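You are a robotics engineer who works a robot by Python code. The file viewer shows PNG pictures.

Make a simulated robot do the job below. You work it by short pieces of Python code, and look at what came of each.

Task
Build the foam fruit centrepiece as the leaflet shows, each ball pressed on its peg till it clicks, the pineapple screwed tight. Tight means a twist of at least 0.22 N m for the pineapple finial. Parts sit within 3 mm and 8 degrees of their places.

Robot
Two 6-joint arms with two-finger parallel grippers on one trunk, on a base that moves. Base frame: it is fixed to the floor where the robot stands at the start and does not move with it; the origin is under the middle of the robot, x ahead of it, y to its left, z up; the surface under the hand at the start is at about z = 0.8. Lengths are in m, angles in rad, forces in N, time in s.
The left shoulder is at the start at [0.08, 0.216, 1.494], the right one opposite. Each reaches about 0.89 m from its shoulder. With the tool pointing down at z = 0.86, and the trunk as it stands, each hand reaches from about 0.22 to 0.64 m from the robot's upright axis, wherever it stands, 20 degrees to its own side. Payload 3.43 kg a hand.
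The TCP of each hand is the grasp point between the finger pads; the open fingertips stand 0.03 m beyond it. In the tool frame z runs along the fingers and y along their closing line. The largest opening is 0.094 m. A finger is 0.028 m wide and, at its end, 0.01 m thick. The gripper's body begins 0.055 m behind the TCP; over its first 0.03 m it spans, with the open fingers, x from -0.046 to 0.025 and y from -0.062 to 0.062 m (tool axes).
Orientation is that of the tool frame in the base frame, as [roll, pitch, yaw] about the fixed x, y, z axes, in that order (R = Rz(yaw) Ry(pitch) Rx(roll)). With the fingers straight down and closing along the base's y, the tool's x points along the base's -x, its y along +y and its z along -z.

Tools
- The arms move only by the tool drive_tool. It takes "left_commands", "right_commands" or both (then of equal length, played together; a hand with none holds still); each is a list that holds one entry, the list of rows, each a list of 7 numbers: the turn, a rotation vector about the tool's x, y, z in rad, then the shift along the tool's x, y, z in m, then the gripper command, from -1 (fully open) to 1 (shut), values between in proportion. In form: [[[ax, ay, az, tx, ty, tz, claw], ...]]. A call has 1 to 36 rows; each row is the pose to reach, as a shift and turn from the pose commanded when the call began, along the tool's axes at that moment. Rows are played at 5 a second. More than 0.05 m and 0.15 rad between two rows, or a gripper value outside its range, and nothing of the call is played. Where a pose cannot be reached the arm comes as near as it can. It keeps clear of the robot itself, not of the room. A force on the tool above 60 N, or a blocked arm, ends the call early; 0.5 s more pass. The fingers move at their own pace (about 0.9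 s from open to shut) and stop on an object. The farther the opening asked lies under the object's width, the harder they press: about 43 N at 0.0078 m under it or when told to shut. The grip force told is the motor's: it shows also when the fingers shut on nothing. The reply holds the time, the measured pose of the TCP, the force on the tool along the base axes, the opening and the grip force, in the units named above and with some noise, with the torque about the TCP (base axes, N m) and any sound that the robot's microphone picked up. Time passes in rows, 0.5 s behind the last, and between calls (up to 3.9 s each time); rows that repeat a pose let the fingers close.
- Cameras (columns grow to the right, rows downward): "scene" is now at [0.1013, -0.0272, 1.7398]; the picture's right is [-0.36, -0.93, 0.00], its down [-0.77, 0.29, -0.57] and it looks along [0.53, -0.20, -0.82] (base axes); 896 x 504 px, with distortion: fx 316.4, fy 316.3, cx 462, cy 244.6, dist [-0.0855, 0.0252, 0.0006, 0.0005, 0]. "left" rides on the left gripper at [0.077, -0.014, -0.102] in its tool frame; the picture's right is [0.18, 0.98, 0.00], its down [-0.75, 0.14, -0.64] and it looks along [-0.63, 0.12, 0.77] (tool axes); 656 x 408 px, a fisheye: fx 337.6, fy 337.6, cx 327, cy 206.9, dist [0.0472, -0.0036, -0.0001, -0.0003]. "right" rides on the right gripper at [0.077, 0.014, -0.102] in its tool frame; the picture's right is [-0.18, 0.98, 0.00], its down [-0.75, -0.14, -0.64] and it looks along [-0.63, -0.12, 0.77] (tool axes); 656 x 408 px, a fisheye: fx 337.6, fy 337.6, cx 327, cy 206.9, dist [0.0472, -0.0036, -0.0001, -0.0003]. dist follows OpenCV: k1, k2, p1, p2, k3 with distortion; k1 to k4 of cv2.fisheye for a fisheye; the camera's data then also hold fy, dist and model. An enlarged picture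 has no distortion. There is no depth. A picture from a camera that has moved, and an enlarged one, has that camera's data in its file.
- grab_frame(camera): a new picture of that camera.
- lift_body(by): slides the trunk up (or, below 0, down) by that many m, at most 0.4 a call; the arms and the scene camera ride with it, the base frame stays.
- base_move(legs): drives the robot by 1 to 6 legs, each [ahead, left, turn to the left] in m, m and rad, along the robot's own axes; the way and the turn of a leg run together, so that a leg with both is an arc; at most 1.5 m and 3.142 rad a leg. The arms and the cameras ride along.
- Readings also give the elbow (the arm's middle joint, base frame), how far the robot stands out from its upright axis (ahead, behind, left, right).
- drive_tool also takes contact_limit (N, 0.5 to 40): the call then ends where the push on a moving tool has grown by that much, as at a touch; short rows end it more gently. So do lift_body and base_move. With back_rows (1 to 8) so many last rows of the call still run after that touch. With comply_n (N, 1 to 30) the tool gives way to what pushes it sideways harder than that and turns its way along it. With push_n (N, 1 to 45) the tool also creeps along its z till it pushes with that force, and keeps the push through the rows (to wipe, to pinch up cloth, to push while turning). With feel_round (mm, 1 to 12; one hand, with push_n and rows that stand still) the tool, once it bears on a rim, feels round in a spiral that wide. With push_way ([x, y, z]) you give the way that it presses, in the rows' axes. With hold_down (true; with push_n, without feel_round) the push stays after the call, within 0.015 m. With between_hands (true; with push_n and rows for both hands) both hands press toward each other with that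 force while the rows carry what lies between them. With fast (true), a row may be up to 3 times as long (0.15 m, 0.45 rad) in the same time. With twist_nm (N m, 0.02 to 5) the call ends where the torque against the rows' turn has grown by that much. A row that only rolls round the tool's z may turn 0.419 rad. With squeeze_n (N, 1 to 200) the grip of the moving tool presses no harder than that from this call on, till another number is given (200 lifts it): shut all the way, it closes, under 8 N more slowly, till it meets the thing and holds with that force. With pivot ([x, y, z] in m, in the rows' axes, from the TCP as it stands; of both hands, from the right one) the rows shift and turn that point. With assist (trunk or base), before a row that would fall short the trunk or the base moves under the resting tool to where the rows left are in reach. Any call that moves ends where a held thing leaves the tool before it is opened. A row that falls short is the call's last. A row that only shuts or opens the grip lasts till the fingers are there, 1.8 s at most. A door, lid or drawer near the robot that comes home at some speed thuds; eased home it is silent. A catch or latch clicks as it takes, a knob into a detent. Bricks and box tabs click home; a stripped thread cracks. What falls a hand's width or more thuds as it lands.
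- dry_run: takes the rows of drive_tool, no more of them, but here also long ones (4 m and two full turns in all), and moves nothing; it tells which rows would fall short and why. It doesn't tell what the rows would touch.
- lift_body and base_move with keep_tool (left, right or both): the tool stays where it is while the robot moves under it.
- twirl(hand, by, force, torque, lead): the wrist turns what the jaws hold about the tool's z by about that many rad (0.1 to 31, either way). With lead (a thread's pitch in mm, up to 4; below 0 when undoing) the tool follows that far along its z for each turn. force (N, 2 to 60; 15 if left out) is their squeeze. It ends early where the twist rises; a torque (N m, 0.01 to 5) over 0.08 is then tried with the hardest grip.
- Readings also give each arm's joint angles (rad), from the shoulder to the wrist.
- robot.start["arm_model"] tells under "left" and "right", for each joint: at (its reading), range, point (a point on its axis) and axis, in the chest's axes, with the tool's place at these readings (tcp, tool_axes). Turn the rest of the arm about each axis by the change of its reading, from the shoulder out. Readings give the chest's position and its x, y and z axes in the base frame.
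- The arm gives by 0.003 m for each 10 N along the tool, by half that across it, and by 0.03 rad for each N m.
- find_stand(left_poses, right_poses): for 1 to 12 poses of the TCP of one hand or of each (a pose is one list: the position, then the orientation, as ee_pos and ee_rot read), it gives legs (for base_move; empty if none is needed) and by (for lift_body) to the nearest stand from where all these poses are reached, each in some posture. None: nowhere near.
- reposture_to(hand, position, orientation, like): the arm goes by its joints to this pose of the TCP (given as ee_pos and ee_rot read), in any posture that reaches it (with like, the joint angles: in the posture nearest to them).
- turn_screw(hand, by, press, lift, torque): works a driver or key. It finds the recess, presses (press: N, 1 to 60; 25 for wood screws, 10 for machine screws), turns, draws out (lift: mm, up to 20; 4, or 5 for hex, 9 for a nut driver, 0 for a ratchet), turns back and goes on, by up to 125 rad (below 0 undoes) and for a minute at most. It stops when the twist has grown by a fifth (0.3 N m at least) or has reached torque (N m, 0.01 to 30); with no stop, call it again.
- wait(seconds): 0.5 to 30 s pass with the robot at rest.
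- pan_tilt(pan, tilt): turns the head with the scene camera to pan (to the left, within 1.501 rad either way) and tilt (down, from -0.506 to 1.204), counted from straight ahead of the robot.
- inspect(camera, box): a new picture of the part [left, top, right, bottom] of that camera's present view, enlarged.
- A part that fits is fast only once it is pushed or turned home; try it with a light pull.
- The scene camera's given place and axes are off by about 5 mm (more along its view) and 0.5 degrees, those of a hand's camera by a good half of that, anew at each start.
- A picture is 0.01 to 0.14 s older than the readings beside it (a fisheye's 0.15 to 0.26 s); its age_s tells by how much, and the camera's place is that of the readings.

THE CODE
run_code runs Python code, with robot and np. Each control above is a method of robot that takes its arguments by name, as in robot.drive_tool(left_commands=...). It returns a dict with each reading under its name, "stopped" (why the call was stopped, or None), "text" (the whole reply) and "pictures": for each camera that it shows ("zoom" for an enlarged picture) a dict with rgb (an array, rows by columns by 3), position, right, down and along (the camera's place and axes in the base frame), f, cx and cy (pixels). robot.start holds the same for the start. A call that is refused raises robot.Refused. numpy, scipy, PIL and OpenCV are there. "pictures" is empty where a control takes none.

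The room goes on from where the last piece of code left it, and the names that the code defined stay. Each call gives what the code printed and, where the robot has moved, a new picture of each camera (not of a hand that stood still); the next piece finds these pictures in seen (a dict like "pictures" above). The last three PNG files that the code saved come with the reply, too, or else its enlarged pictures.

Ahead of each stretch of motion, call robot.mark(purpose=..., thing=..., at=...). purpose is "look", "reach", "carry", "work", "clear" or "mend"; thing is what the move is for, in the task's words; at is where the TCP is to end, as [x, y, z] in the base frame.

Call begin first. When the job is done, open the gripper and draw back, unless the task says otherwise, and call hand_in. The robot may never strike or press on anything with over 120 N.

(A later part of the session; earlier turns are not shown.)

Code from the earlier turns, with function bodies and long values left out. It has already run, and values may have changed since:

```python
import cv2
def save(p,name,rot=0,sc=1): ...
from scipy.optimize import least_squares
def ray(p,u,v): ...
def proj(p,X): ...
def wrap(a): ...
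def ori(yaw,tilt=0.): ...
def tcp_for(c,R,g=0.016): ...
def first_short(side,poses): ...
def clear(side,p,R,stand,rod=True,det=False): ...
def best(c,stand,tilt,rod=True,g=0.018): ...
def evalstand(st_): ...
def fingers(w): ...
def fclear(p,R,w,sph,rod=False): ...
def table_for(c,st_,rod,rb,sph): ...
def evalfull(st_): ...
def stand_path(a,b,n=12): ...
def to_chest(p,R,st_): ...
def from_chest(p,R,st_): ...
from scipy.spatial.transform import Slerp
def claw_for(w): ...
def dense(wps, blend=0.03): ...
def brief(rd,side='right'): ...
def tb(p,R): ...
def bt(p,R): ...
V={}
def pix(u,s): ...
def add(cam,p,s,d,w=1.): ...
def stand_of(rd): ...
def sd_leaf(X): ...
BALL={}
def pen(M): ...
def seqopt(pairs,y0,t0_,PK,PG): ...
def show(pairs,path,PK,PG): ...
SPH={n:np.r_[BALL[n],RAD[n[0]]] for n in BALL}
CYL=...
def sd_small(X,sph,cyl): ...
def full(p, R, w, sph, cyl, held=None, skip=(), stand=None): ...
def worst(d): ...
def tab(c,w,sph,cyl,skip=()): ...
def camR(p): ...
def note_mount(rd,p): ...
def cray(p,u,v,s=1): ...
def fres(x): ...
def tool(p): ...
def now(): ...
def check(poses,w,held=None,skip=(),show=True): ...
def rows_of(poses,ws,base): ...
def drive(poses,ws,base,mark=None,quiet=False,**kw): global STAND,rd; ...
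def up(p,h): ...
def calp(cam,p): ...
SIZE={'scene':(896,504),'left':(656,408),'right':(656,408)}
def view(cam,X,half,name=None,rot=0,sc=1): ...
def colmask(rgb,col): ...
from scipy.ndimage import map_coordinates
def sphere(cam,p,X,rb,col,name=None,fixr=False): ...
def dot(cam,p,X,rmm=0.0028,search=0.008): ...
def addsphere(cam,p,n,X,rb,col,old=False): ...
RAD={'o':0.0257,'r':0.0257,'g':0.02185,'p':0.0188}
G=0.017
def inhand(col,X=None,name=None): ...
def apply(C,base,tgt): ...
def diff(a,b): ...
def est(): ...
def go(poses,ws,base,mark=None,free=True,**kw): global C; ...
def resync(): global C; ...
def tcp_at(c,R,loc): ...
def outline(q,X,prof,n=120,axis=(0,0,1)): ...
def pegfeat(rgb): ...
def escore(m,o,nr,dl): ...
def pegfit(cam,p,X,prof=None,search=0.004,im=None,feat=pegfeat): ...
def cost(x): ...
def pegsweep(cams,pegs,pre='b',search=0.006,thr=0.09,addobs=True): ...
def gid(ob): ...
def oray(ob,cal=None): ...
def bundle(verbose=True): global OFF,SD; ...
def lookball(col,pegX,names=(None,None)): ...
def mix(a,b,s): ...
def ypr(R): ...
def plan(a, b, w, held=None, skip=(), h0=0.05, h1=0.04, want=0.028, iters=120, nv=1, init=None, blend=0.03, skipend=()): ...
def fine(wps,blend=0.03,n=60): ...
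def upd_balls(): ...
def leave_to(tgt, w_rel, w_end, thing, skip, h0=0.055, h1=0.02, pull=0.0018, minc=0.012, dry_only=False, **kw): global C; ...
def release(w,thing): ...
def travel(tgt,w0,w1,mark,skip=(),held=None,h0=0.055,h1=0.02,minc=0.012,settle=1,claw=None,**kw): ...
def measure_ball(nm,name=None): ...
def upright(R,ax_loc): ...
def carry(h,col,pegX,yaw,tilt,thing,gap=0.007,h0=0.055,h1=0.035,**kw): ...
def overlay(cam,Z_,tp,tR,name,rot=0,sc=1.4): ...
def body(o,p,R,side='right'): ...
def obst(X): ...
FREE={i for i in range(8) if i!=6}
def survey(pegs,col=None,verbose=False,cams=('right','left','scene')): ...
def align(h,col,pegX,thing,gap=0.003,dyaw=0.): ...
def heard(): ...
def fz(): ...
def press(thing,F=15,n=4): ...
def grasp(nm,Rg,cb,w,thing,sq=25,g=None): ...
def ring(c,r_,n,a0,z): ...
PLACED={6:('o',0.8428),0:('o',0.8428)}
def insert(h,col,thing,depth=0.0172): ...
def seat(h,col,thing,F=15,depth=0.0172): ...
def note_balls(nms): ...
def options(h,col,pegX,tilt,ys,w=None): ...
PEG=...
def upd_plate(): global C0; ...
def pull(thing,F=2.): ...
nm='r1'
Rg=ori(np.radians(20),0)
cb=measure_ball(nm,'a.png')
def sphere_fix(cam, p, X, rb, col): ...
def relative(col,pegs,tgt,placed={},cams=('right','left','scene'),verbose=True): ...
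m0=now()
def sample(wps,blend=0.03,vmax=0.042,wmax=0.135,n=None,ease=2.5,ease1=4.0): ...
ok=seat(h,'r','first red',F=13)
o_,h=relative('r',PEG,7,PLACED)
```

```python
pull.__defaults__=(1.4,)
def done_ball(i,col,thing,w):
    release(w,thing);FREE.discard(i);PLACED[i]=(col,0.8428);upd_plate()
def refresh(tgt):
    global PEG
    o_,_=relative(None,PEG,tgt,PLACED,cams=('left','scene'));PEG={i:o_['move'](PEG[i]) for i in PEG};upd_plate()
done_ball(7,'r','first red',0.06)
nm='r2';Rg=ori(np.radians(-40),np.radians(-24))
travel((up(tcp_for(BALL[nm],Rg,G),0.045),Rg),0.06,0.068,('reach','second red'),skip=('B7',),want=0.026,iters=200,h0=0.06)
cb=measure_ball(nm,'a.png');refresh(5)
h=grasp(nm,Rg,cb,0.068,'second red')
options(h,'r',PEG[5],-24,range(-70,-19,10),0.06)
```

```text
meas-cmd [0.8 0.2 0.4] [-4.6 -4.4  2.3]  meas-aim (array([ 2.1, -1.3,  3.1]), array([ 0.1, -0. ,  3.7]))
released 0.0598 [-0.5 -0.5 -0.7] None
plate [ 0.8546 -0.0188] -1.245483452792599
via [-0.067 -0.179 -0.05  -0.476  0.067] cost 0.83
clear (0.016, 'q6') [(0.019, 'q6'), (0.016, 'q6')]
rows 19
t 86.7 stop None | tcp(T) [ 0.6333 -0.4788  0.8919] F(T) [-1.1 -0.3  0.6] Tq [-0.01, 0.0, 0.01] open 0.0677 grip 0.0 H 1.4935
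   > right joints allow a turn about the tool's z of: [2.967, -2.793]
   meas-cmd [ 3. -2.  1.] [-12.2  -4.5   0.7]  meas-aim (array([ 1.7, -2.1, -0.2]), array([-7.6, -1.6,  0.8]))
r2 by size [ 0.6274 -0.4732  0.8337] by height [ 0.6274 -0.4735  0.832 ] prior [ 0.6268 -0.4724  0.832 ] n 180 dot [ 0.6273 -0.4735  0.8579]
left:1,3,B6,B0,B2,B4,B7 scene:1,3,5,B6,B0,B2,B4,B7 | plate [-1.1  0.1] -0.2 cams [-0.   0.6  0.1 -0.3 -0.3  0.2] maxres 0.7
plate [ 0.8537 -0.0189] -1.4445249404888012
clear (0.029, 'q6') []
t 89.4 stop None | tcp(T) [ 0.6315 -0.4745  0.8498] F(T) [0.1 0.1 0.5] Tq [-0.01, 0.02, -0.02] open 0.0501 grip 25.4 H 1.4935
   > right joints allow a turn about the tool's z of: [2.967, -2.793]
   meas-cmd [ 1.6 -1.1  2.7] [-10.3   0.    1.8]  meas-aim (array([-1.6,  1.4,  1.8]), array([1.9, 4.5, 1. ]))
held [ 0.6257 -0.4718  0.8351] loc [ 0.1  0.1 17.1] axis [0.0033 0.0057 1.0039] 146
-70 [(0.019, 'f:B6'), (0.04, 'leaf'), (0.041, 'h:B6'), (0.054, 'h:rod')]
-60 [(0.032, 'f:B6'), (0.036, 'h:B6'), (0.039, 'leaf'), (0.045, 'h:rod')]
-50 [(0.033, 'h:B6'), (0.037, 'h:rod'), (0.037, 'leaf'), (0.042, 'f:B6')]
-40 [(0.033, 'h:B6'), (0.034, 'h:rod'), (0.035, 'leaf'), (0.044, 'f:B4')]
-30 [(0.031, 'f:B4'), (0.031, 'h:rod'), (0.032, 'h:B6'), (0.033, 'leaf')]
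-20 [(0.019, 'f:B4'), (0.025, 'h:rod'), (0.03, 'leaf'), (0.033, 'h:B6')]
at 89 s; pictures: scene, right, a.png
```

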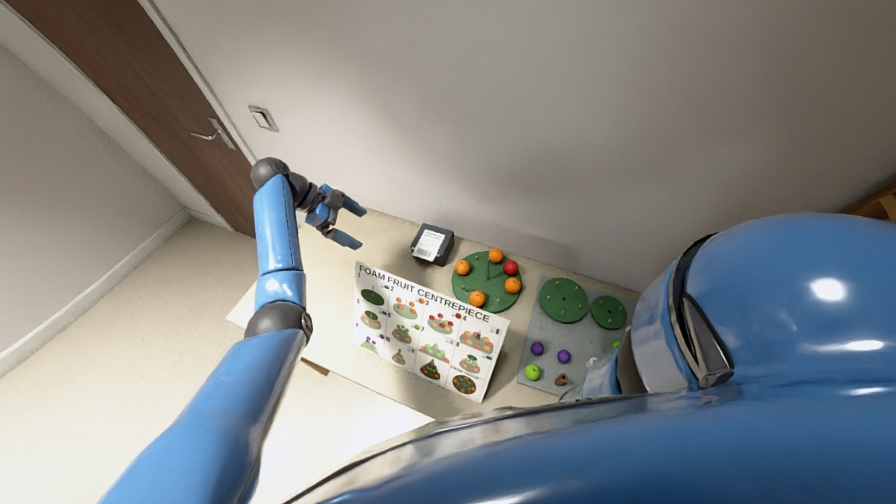

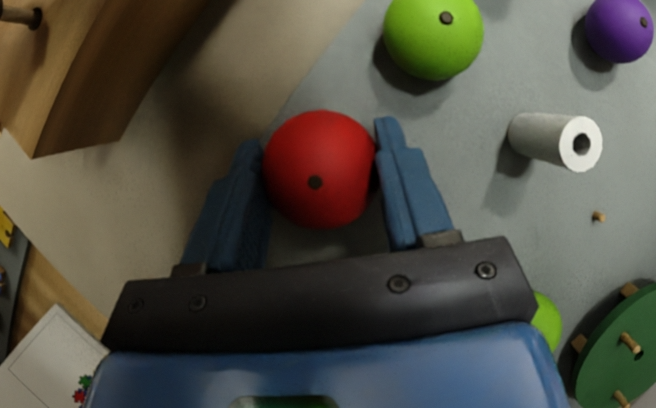

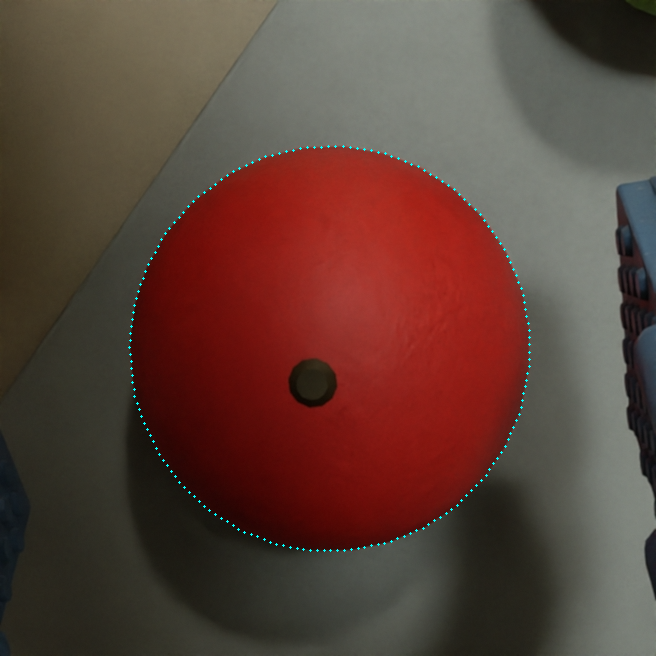

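```python
carry(h,'r',PEG[5],-42,-24,'second red to its peg',gap=0.010,h1=0.055,want=0.026,iters=200,settle=2)
o_,h=relative('r',PEG,5,PLACED);save(h['Z'],'a.png');Z_=view('left',h['c'],0.07,'b.png',2)
```

```text
seat (0.034, 'h:B6')
via [-0.017 -0.181 -0.014  0.004  0.216] cost 0.588
clear (0.026, 'b:white') []
rows 19
t 93.2 stop None | tcp(T) [ 0.7943 -0.0846  0.886 ] F(T) [-0.9 -0.8  0.4] Tq [0.01, -0.01, -0.07] open 0.0501 grip 24.9 H 1.4935
   > right joints allow a turn about the tool's z of: [1.92, -4.014]
   meas-cmd [-0.2 -0.5 -0.9] [-9.3  0.5 -1.9]  meas-aim (array([-1.5, -0.5,  0.2]), array([-3.8,  3.7, -2.3]))
right:1,B0,B2,B4,held left:1,3,B6,B0,B2,B4,B7,held scene:1,3,B0,B2,B4,held | plate [-0.5  0.1] -0.03 cams [-0.3 -0.   0.6  0.1  0.6  0.4  0.3 -0.2  0.4] maxres 1.0
off [-0.7 -0.7] +- [0.4 0.4] gap 8.1 axis [0.003 0.003] loc [-0.3  0.1 18.1]
at 93 s; pictures: scene, right, a.png, b.png
```

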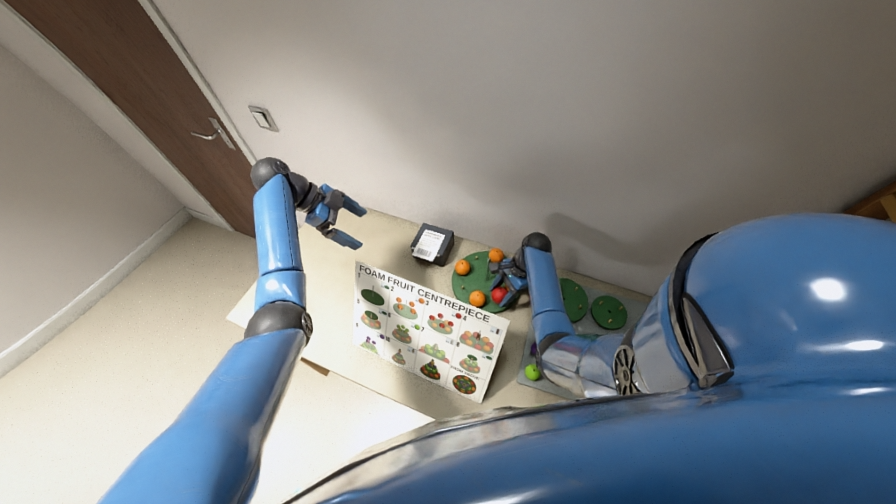

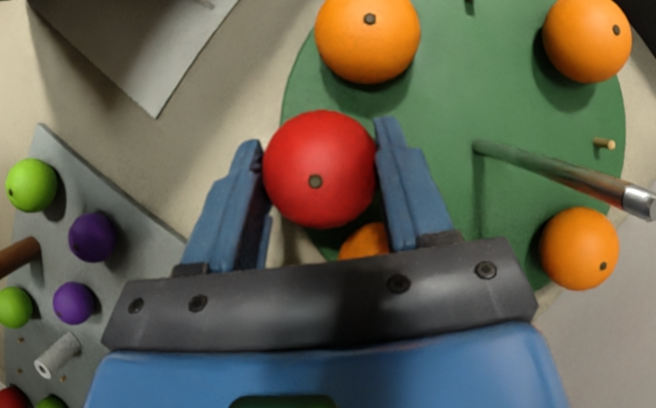

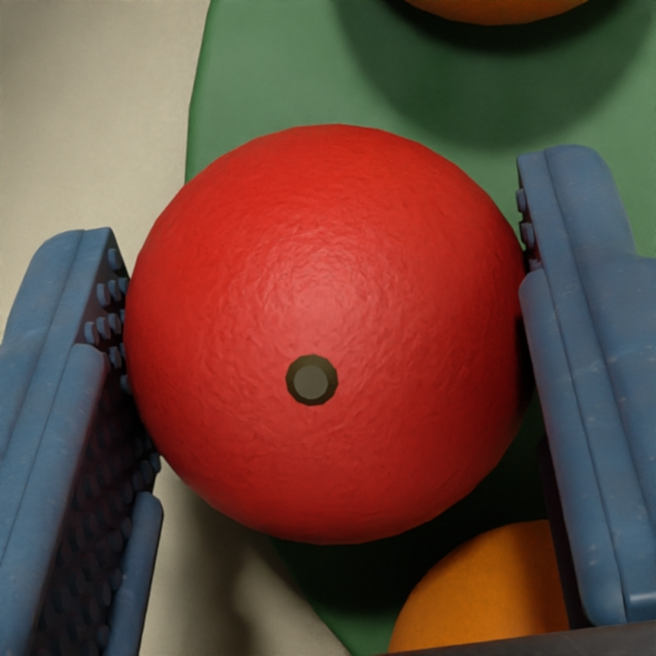

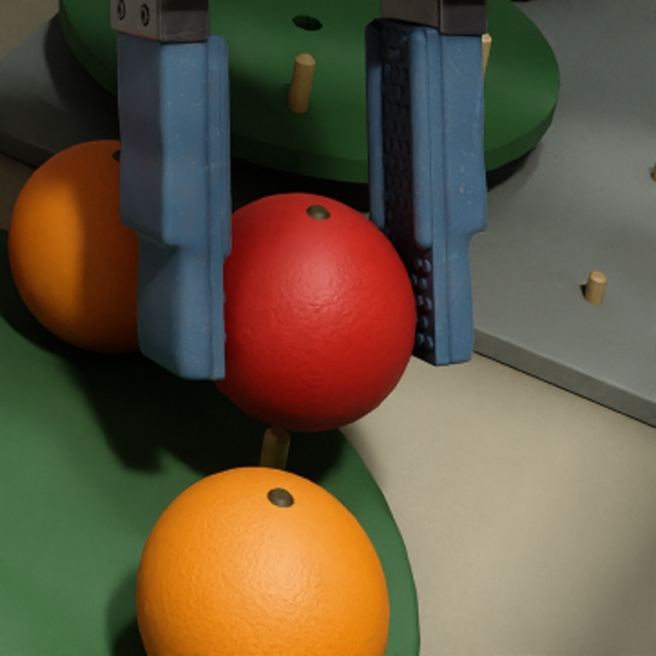

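```python
ok=seat(h,'r','second red',F=13);print(ok)
o_,h=relative('r',PEG,5,PLACED)
if ok:
    done_ball(5,'r','second red',0.06)
    nm='r4';Rg=ori(np.radians(-90),np.radians(12))
    travel((up(tcp_for(BALL[nm],Rg,G),0.045),Rg),0.06,0.068,('reach','third red'),skip=('B5',),want=0.024,iters=200,h0=0.06)
    cb=measure_ball(nm,'a.png');refresh(3);note_balls(['p3','g5','g3','r3'])
```

```text
t 94.7 stop stopped in row 5 (right hand): the force on the tool changed by as much as was asked; the commanded pose now lies on the row's line, as far along as the tool got | tcp(T) [ 0.7949 -0.0836  0.8757] F(T) [-1.3  0.1  0.8] Tq [0.02, 0.06, -0.01] open 0.0501 grip 25.1 H 1.4935
   > right joints allow a turn about the tool's z of: [1.92, -4.014]
   > stopped in row 5 (right hand): the force on the tool changed by as much as was asked; the commanded pose now lies on the row's line, as far along as the tool got
still to go mm 14.9
CAUGHT
False
right:B0,B2,B4,held left:1,3,B6,B0,B2,B4,B7,held scene:1,3,B0,B2,B4,held | plate [0.6 0.4] -0.03 cams [ 0.8  0.4  0.7 -1.   0.2  0.5 -0.7 -0.5 -0. ] maxres 1.0
off [0.3 0. ] +- [0.4 0.4] gap -2.7 axis [0.007 0.001] loc [-0.3  0.1 18.1]
at 95 s; pictures: scene, right, 1704_zoom.png, 1706_zoom.png, 1708_zoom.png
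```

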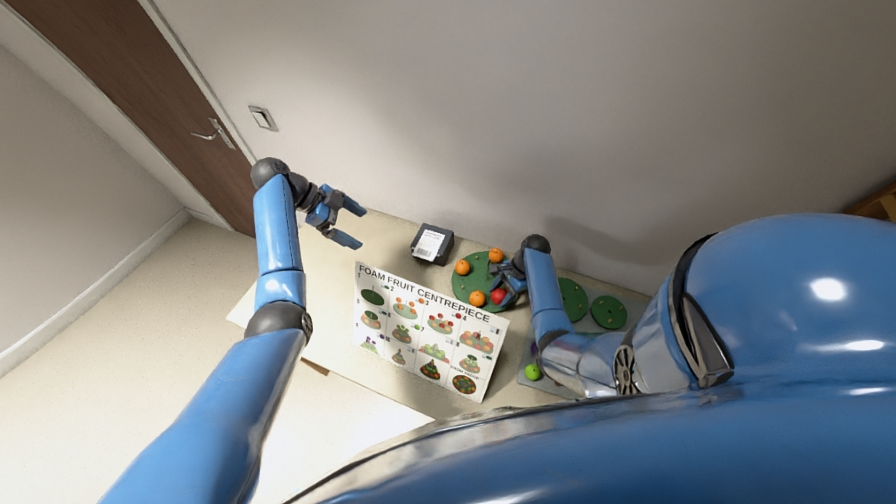

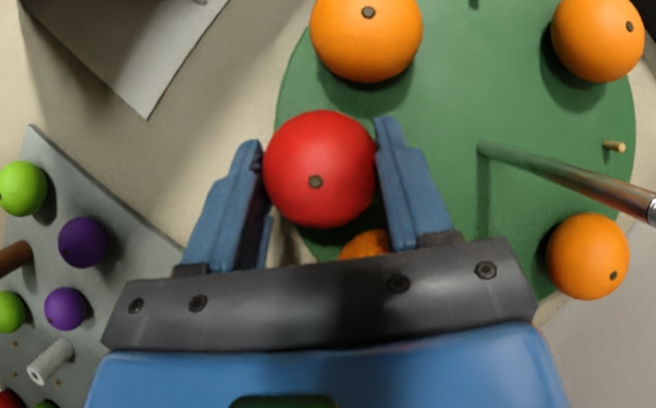

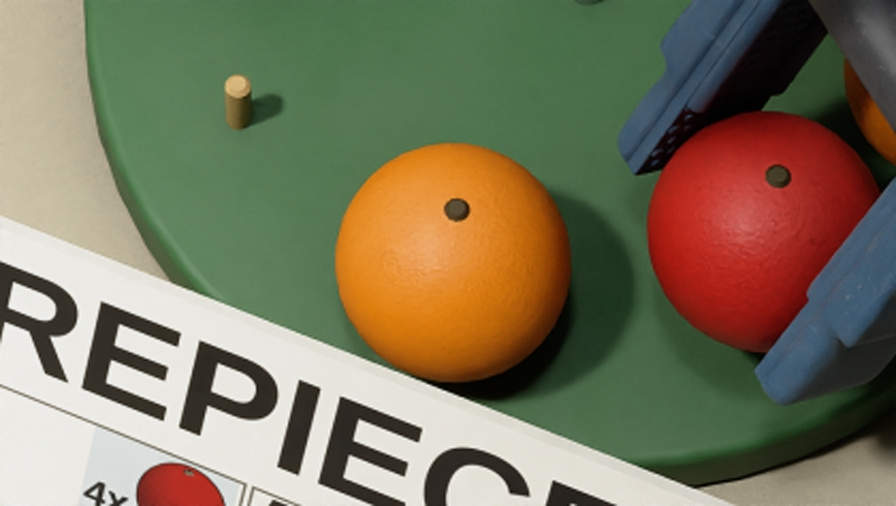

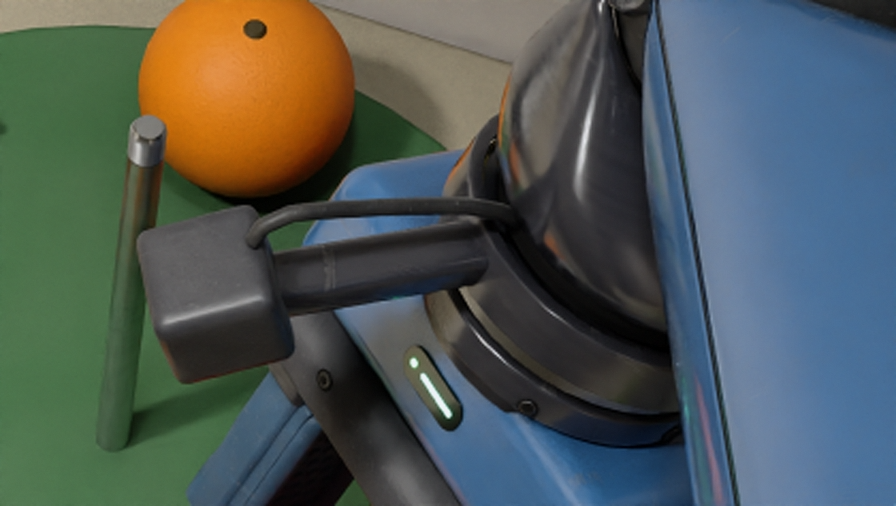

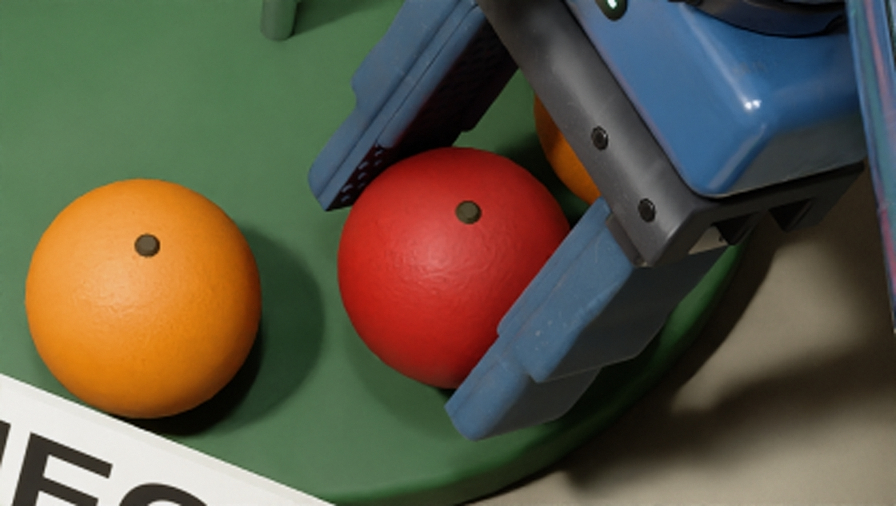

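```python
def insert(h,col,thing,depth=0.0178,lim=12,d=None):
    cur=now();rb=RAD[col];off=h['off']
    if d is None:
        d=np.r_[-off[:2],0]
        if h['axis'] is not None: d[:2]+=0.6*rb*h['axis'][:2]
    tot=off[2]-rb+depth;gap=off[2]-rb;n=int(np.ceil(tot/0.004))
    zs=np.linspace(0,tot,n+1)[1:];zs=np.r_[min(0.001,zs[0]/2),zs] if gap<0.008 else zs
    go([(cur[0]+d+[0,0,-z],cur[1]) for z in zs],0,cur,('work','press the %s on its peg'%thing),free=False,contact_limit=lim)
    left=tot-(cur[0][2]-now()[0][2]);print('still to go mm',round(left*1000,1));return left
def seat(h,col,thing,F=12,depth=0.0178,d=None):
    left=insert(h,col,thing,depth,d=d);snapped='snap' in heard()
    if left>0.005: print('CAUGHT');return False
    if not snapped: snapped=press(thing,F)
    if not snapped: print('NO SNAP');return False
    f_,rise=pull(thing);return f_<-0.9 and rise<2.5
ok=seat(h,'r','second red',d=np.array([-0.0005,0,0]));print(ok)
o_,h=relative('r',PEG,5,PLACED);save(h['Z'],'a.png')
```

```text
t 96.0 stop None | tcp(T) [ 0.7959 -0.0828  0.8602] F(T) [-0.3 -0.1  3.7] Tq [0.03, 0.0, 0.02] open 0.0501 grip 25.3 H 1.493
   > right joints allow a turn about the tool's z of: [1.92, -4.014]
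   > heard: snap
   meas-cmd [  1.4   0.1 -10.9] [-8.1 -3.6 -2. ]  meas-aim (array([-1.6, -0.8,  0.4]), array([ 0.9, -5. , -0.3]))
still to go mm 0.4
   meas-cmd [  1.8   0.5 -13.6] [-8.  -3.  -0.8]  meas-aim (array([ 0.4,  0.4, -2.7]), array([0. , 0.6, 1.2]))
pull 2.7 F [-0.  -0.4 -2.8] [-0.2 -0.1 -3.3] rise -0.0 
True
right:1,B0,B2,B4,held left:1,3,B6,B0,B2,B4,B7,held scene:1,3,B0,B2,B4,held | plate [0.3 0.2] 0.03 cams [ 0.2  0.2  0.3 -0.8  0.3  0.9  0.1 -0.4  0.3] maxres 0.9
off [-0.5 -0. ] +- [0.4 0.4] gap -16.7 axis [0.001 0.004] loc [-0.3  0.1 18.1]
at 97 s; pictures: scene, right, a.png
```

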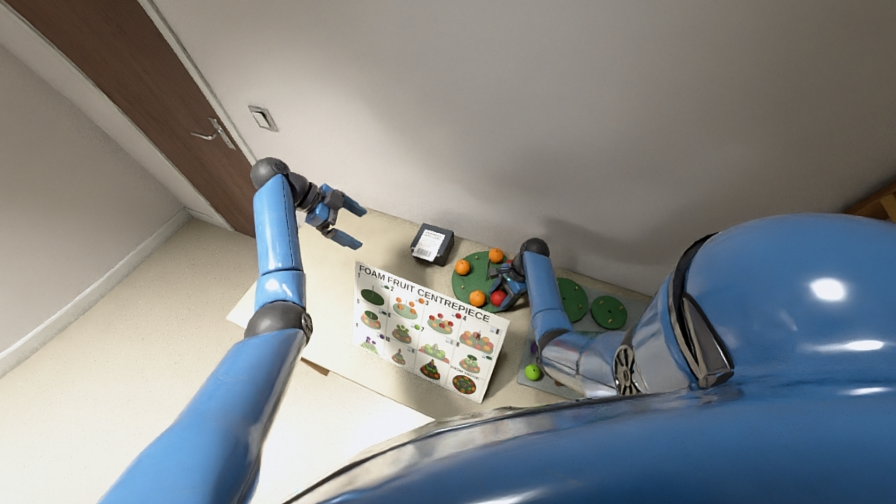

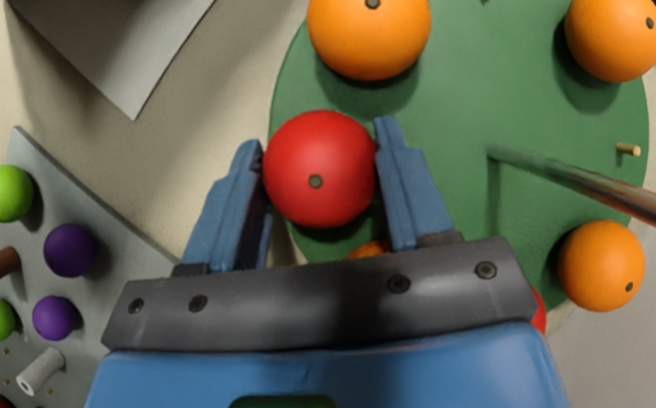

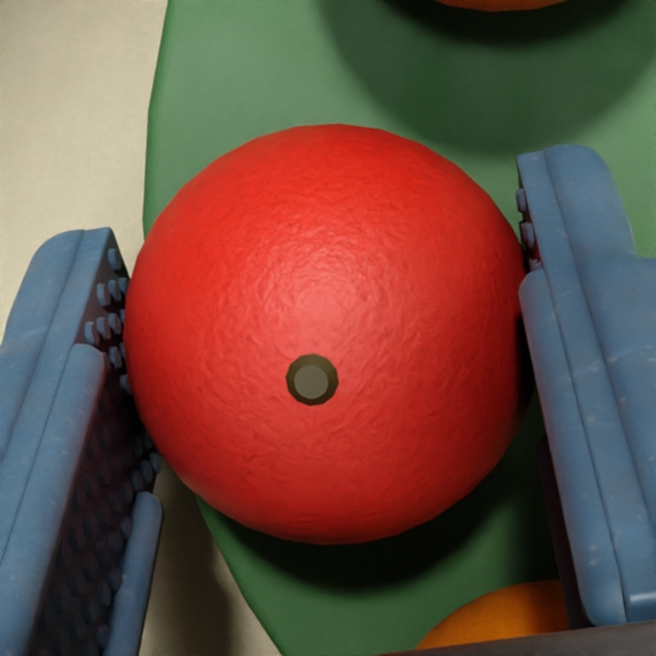

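```python
done_ball(5,'r','second red',0.06)
nm='r4';Rg=ori(np.radians(-90),np.radians(12))
travel((up(tcp_for(BALL[nm],Rg,G),0.045),Rg),0.06,0.068,('reach','third red'),skip=('B5',),want=0.024,iters=200,h0=0.06)
cb=measure_ball(nm,'a.png');refresh(3);note_balls(['p3','g5','g3','r3'])
V['Rpine']=view('right',[0.885,-0.555,0.865],0.07,'b.png',2,1.3)
```

```text
meas-cmd [  0.7   0.8 -11.3] [-8.  -3.3 -2.4]  meas-aim (array([-1.2,  0.3,  2.3]), array([ 0. , -0.2, -1.6]))
released 0.0603 [0.2 0.5 0.1] None
plate [ 0.8537 -0.0189] -1.4445249404888012
via [ 0.003 -0.005 -0.013 -0.049  0.041] cost 0.719
clear (0.031, 'shelf') []
rows 19
t 101.7 stop None | tcp(T) [ 0.7828 -0.6163  0.8917] F(T) [ 0.3 -0.1  0. ] Tq [0.0, -0.04, 0.01] open 0.0679 grip 0.1 H 1.4946
   > right joints allow a turn about the tool's z of: [2.094, -3.84]
   meas-cmd [5.  0.2 2.3] [-7.5  3.9  9.1]  meas-aim (array([ 3.9,  0.2, -1.7]), array([-1.2,  7.3,  9.4]))
r4 by size [ 0.7796 -0.6176  0.832 ] by height [ 0.7796 -0.6176  0.832 ] prior [ 0.7787 -0.6196  0.832 ] n 180 dot [ 0.7797 -0.6174  0.8579]
left:1,3,B6,B0,B2,B4,B7,B5 scene:1,3,B6,B0,B2,B4,B7,B5 | plate [-0.3  0.2] -0.09 cams [-0.4  0.6  0.7  0.1 -0.2  0.6] maxres 1.0
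plate [ 0.8534 -0.0188] -1.5373329148749215
g5 [0.8 2.  0. ] 156
g3 [1.4 2.2 0. ] 180
r3 [1.9 1.7 0. ] 180
at 102 s; pictures: scene, right, a.png, b.png
```

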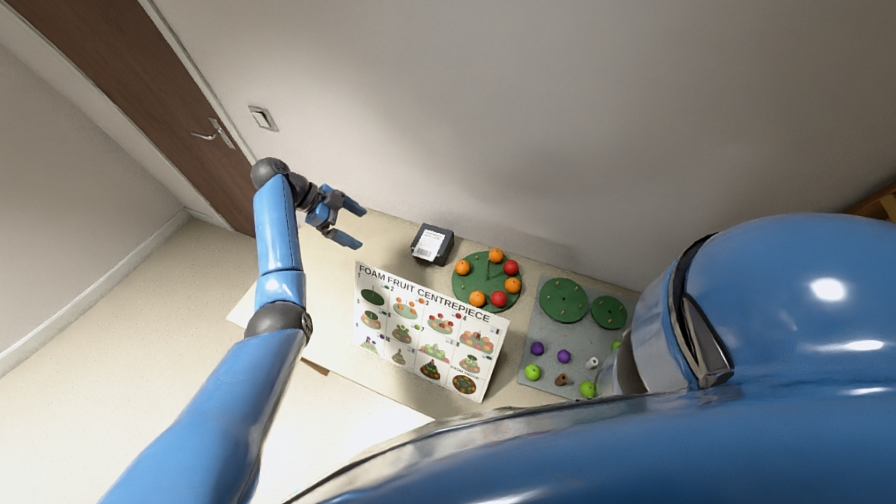

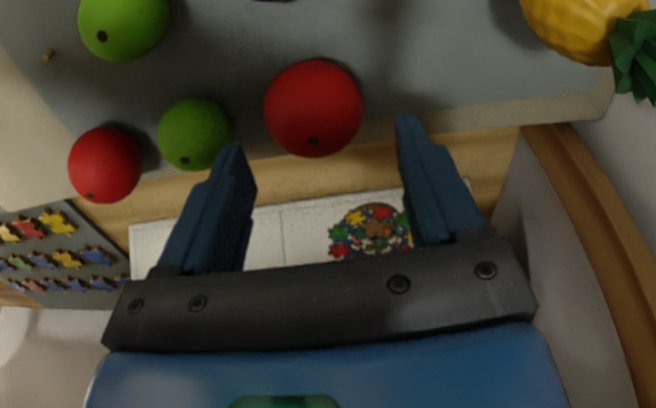

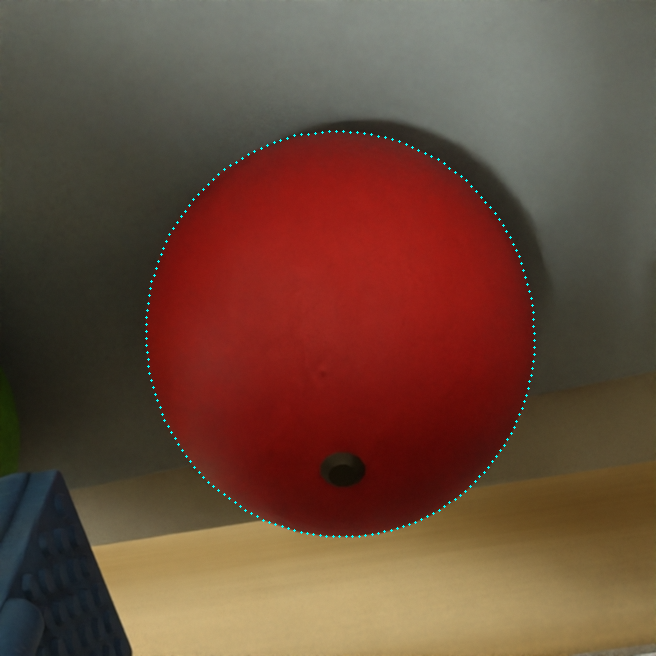

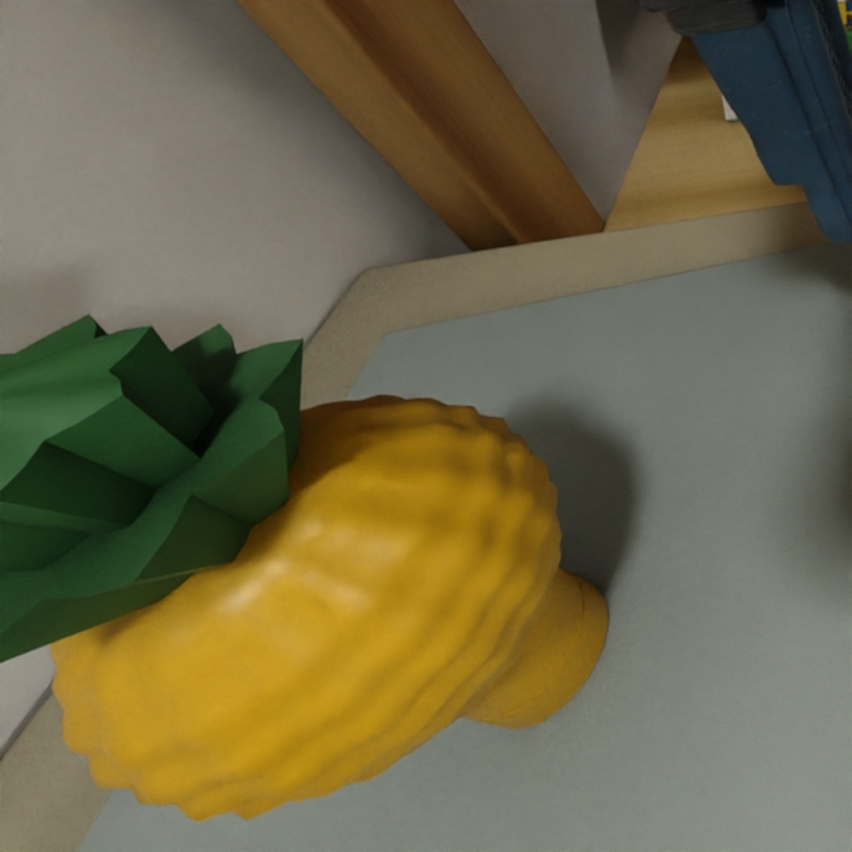

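```python
h=grasp(nm,Rg,cb,0.068,'third red');save(h['Z'],'a.png')
options(h,'r',PEG[3],12,range(-150,-89,10),0.06)
```

```text
clear (0.024, 'f:g5') []
t 104.1 stop None | tcp(T) [ 0.7798 -0.6157  0.8522] F(T) [-0.6 -0.3  1.2] Tq [-0.03, -0.01, 0.01] open 0.0498 grip 22.2 H 1.4946
   > right joints allow a turn about the tool's z of: [2.094, -3.84]
   meas-cmd [ 4.4 -1.   3.8] [-4.9  4.3 -0.5]  meas-aim (array([-0.4, -0.9,  1.5]), array([ 2.6,  0.3, -9.6]))
held [ 0.7795 -0.6178  0.833 ] loc [ 0.9  0.3 17.8] axis [0.0323 0.0046 1.0034] 152
-150 [(0.027, 'ext'), (0.032, 'printer'), (0.033, 'q7'), (0.035, 'h:rod')]
-140 [(-0.012, 'q7'), (0.027, 'ext'), (0.037, 'h:rod'), (0.038, 'leaf')]
-130 [(-0.028, 'q7'), (0.029, 'ext'), (0.035, 'leaf'), (0.036, 'h:rod')]
-120 [(0.018, 'q7'), (0.03, 'leaf'), (0.032, 'ext'), (0.034, 'printer')]
-110 [(0.023, 'f:B2'), (0.025, 'leaf'), (0.033, 'printer'), (0.037, 'ext')]
-100 [(0.012, 'f:B2'), (0.018, 'leaf'), (0.033, 'printer'), (0.044, 'ext')]
-90 [(0.006, 'f:B2'), (0.011, 'leaf'), (0.034, 'printer'), (0.052, 'f:B4')]
at 104 s; pictures: scene, right, a.png
```

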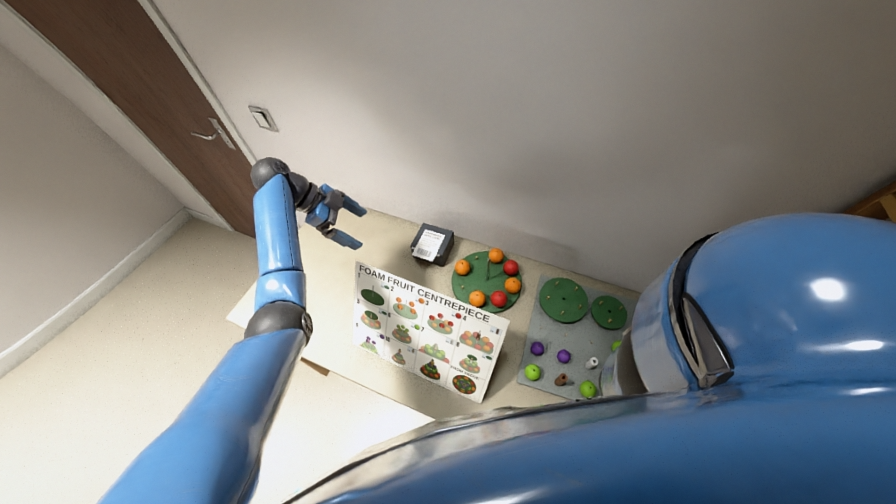

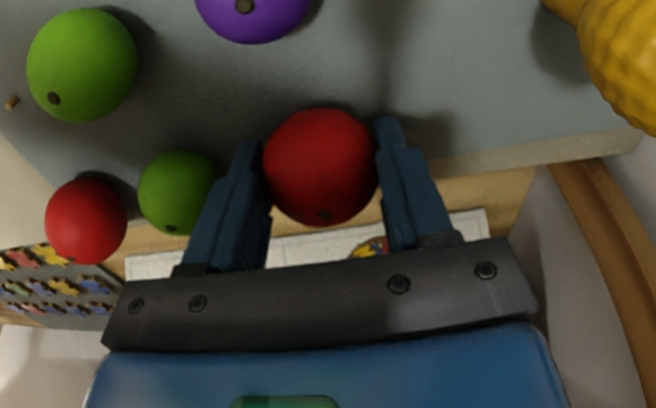

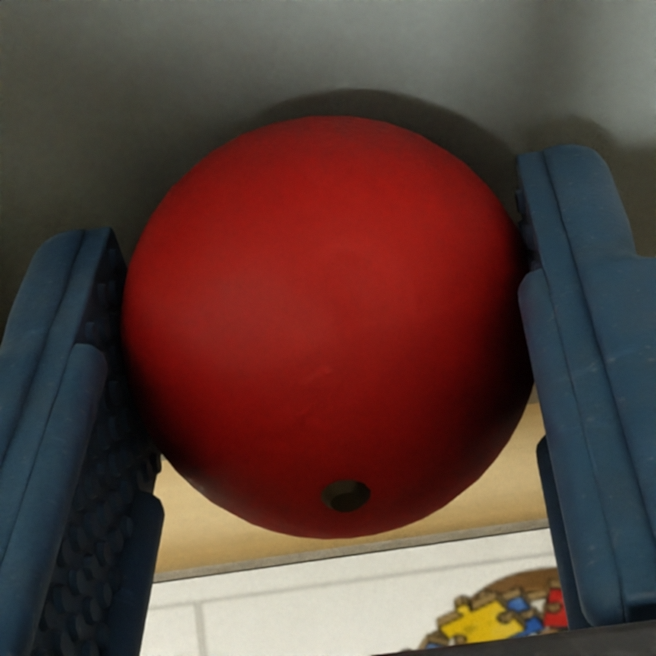

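```python
carry(h,'r',PEG[3],-114,12,'third red to its peg',gap=0.010,h1=0.07,want=0.024,iters=300,settle=2,nv=2,init=[0.02,0,0.04,0,0, 0.05,0.03,0.09,0,0])
o_,h=relative('r',PEG,3,PLACED);save(h['Z'],'a.png')
tp,tR=now();Z_=view('left',[0.75,0.0,0.97],0.2);overlay('left',Z_,tp,tR,'c.png',2)
print(sorted([(round(float(v),3),n) for n,v in full(up(tp,-0.028),tR,0.06,SPH,CYL).items()])[:4])
```

```text
seat (0.027, 'leaf')
via [ 0.001  0.035  0.015  0.024 -0.109  0.05   0.063  0.051 -0.023  0.03 ] cost 0.92
clear (0.014, 'f:rod') [(0.014, 'f:rod')]
rows 25
t 109.2 stop None | tcp(T) [0.7912 0.0477 0.8899] F(T) [-0.   0.2  0.1] Tq [-0.03, 0.04, 0.0] open 0.0498 grip 22.2 H 1.4946
   > right joints allow a turn about the tool's z of: [0.175, -5.76]
   meas-cmd [ 0.4  0.6 -0.1] [-3.3  2.   7.6]  meas-aim (array([-0.7,  0.5,  3.3]), array([3.3, 4.5, 6.4]))
right:1,3,B6,B0,B2,B7,held left:1,3,B0,B2,B4,B5,held scene:B6,B0,B7 | plate [0.5 0.6] -0.08 cams [ 0.4  0.4  0.7 -1.1  0.5  0.9  0.1 -0.7  0. ] maxres 1.0
off [-1.8 -0.6] +- [0.3 0.5] gap 12.3 axis [0.004 0.   ] loc [ 1.   0.3 17.8]
[(0.026, 'leaf'), (0.03, 'f:B2'), (0.036, 'printer'), (0.04, 'ext')]
at 109 s; pictures: scene, right, a.png, c.png
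```

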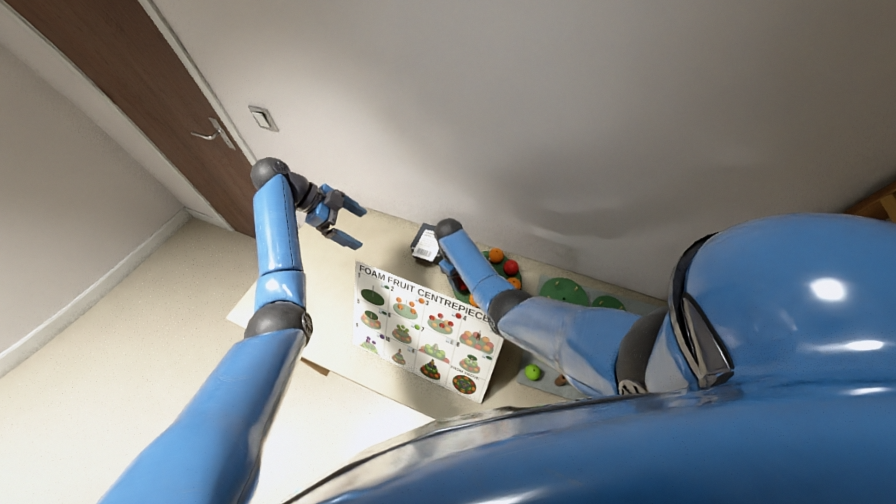

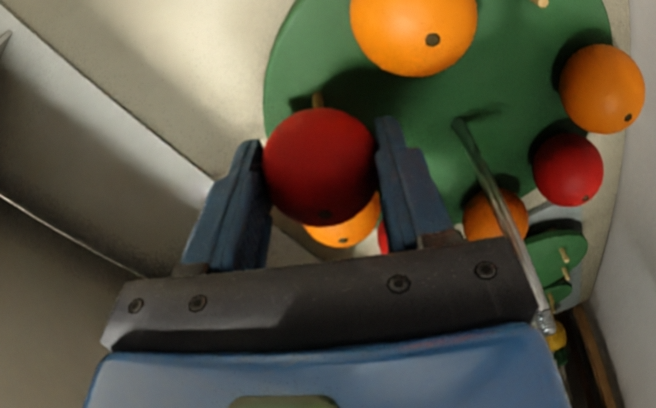

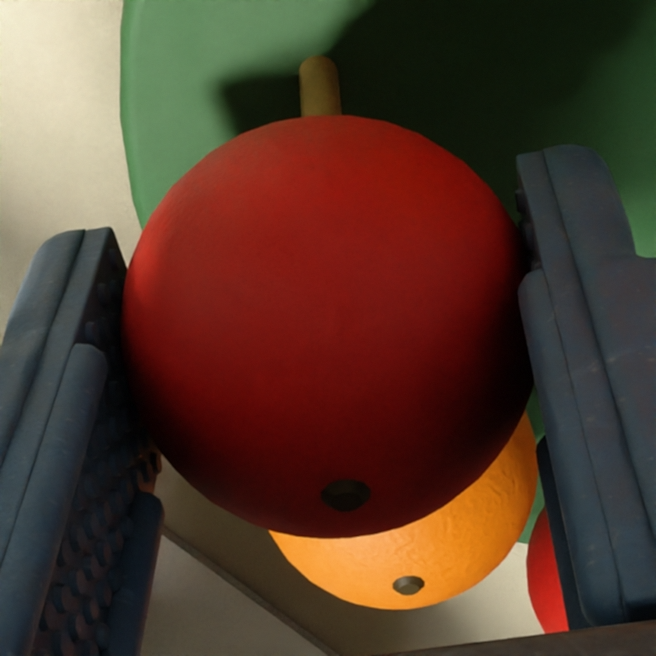

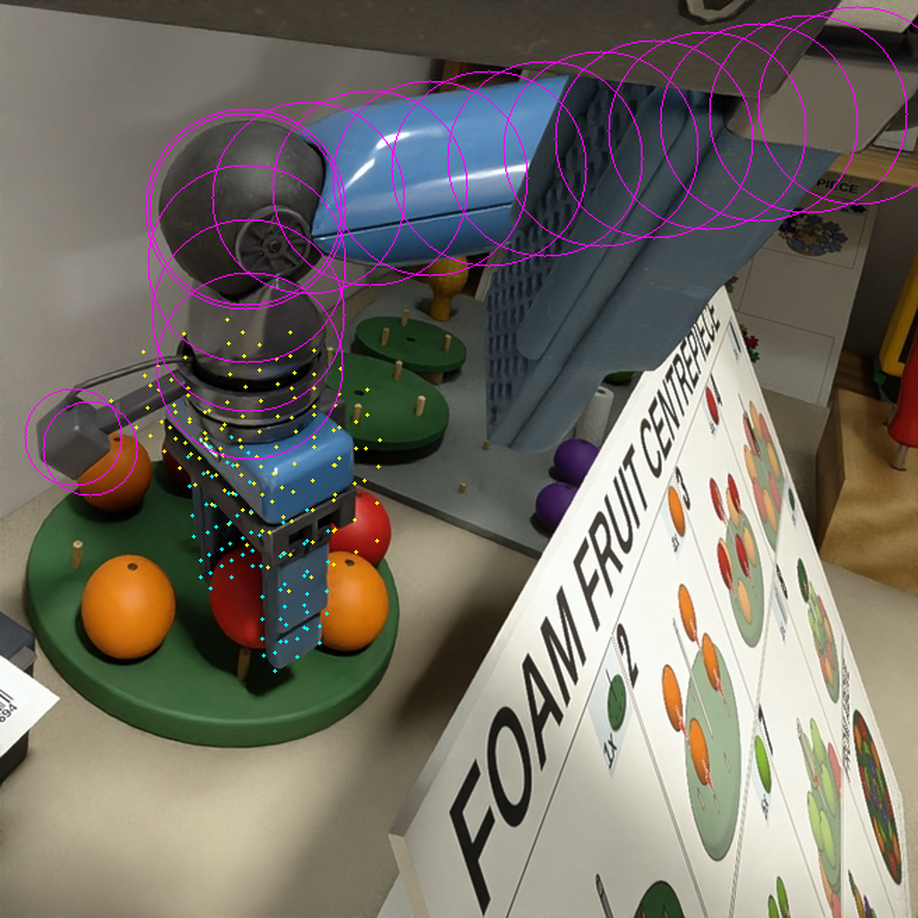

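```python
ok=seat(h,'r','third red');print(ok)
o_,h=relative('r',PEG,3,PLACED);save(h['Z'],'a.png')
_full=full
def full(p,R,w,sph,cyl,held=None,skip=(),stand=None):
    d=_full(p,R,w,sph,cyl,held,skip,stand)
    for k_ in ('f:rod','f:pine','f:white','f:brown'):
        if k_ in d: d[k_]=(d[k_]-0.012)/2+0.010
    return d
def plan(a,b,w,held=None,skip=(),h0=0.05,h1=0.04,want=0.028,iters=120,nv=1,init=None,blend=0.03,skipend=()):
    A1=(up(a[0],h0),a[1]);B1=(up(b[0],h1),b[1]);ya,ta=ypr(a[1]);yb,tb_=ypr(b[1])
    def wps(x):
        out=[a,A1]
        for i in range(nv):
            s=(i+1)/(nv+1);v=x[5*i:5*i+5];out.append((A1[0]*(1-s)+B1[0]*s+v[:3],ori(ya*(1-s)+yb*s+v[3],ta*(1-s)+tb_*s+v[4])))
        return out+[B1,b]
    def cost(x,n=50):
        W_=wps(x);Pd,Rd,par=dense(W_,blend);idx=np.linspace(0,599,n).astype(int)[1:-1];Rm=Rd[idx].as_matrix()
        cl=np.array([min(full(Pd[i],R_,w,SPH,CYL,held,skip).values()) for i,R_ in zip(idx,Rm)])
        L=np.linalg.norm(np.diff(Pd,axis=0),axis=1).sum()+0.12*(Rd[:-1].inv()*Rd[1:]).magnitude().sum()
        v=np.maximum(0,want-cl);return L+v.max()*15+v.mean()*40
    x=np.zeros(5*nv) if init is None else np.array(init,float);c=cost(x);rng=np.random.default_rng(1);sg=np.tile([0.025,0.025,0.025,0.15,0.1],nv)
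    for it in range(iters):
        y=x+rng.normal(size=5*nv)*sg*(1.3-it/iters)*(rng.random(5*nv)<0.6);cy=cost(y)
        if cy<c-1e-4: x,c=y,cy
    print('via',x.round(3),'cost',round(c,3));return wps(x)
```

```text
t 111.3 stop None | tcp(T) [0.7956 0.0489 0.8608] F(T) [-3.2  1.2  1.6] Tq [-0.05, -0.09, -0.08] open 0.0498 grip 22.7 H 1.4945
   > right joints allow a turn about the tool's z of: [0.175, -5.76]
   > heard: snap
   meas-cmd [ 2.2  0.8 -0.3] [-4.2  1.2  5.7]  meas-aim (array([ 1.9,  0.2, -0.2]), array([-0.9, -0.8, -1.9]))
still to go mm -0.2
   meas-cmd [ 2.3  0.4 -1.9] [-4.1 -0.2  6.1]  meas-aim (array([ 0.1, -0.3, -1.6]), array([ 0.2, -1.4,  0.4]))
pull 1.6 F [-2.2  1.8 -0.8] [-1.9  2.  -1.7] rise 0.0 
True
right:B6,B0,B2,B7,held left:1,B0,B2,B4,B5,held scene:B0,B4,B7,held | plate [1.8 0.1] -0.11 cams [ 0.9  0.5  0.3 -1.1  0.4  1.  -0.5 -1.  -0.2] maxres 1.2
off [0.  0.1] +- [0.4 0.4] gap -17.7 axis [0.001 0.011] loc [ 1.   0.2 17.6]
at 112 s; pictures: scene, right, a.png
```

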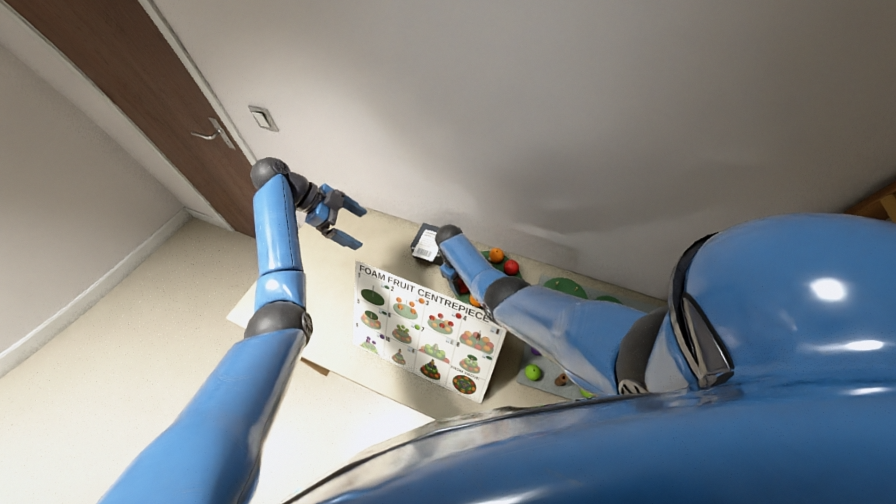

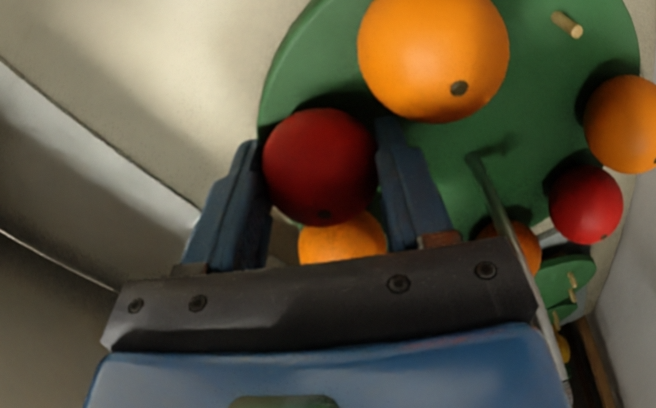

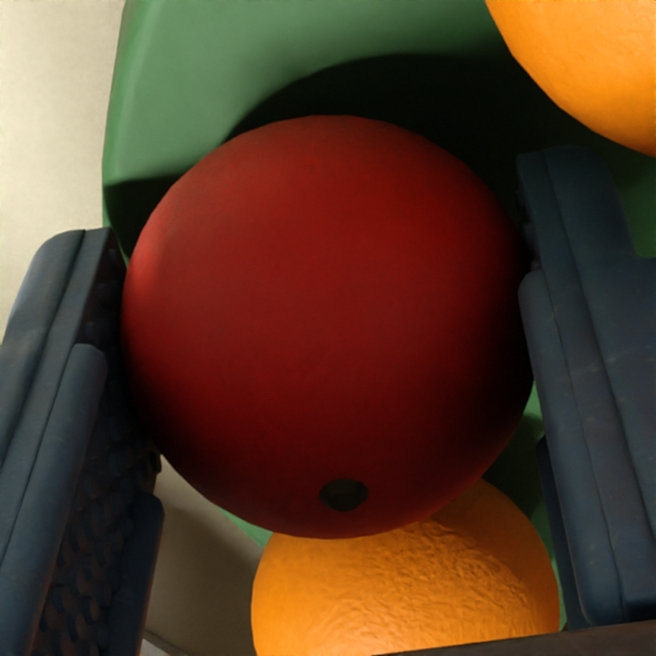

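```python
PEG={i:o_['move'](PEG[i]) for i in PEG};done_ball(3,'r','third red',0.059)
nm='r3';Rg=ori(np.radians(-80),np.radians(18))
travel((up(tcp_for(BALL[nm],Rg,G),0.045),Rg),0.059,0.068,('reach','last red'),skip=('B3',),want=0.024,iters=260,h0=0.075,nv=2,init=[0.05,0.08,0.08,0,0, 0.05,0,0.03,0,0],minc=0.016)
cb=measure_ball(nm,'a.png');refresh(1);note_balls(['g5','g3'])
```

```text
meas-cmd [ 1.3  1.  -1.2] [-3.8  1.1  6.7]  meas-aim (array([-1. ,  0.6,  0.6]), array([0.3, 1.3, 0.6]))
released 0.0588 [ 0.5  0.5 -0.8] None
plate [ 0.8551 -0.0188] -1.651805073165338
via [ 0.056  0.136  0.061 -0.103 -0.03   0.104 -0.034 -0.015 -0.033  0.117] cost 0.993
clear (0.02, 'leaf') []
rows 24
t 118.3 stop None | tcp(T) [ 0.6352 -0.6209  0.8948] F(T) [ 0.8 -0.5  0.4] Tq [-0.03, 0.01, 0.0] open 0.0677 grip 0.2 H 1.4945
   > right joints allow a turn about the tool's z of: [2.618, -3.316]
   meas-cmd [ 1.9 -0.9  6.5] [-12.7  -1.7  -2.9]  meas-aim (array([-1.7, -0.5,  1.2]), array([-5.8,  0.1, -5.3]))
r3 by size [ 0.6348 -0.6247  0.8318] by height [ 0.6348 -0.6245  0.832 ] prior [ 0.6372 -0.6254  0.832 ] n 180 dot [ 0.6349 -0.6242  0.8579]
left:1,B6,B0,B2,B4,B7,B5,B3 scene:1,B6,B0,B2,B4,B7,B5,B3 | plate [-0.5 -0.5] 0.02 cams [-0.3  0.7  0.8  0.  -0.4  0.7] maxres 1.0
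plate [ 0.8546 -0.0193] -1.634019227776541
g5 [-1.7  1.1  0. ] 180
at 118 s; pictures: scene, right, a.png
```

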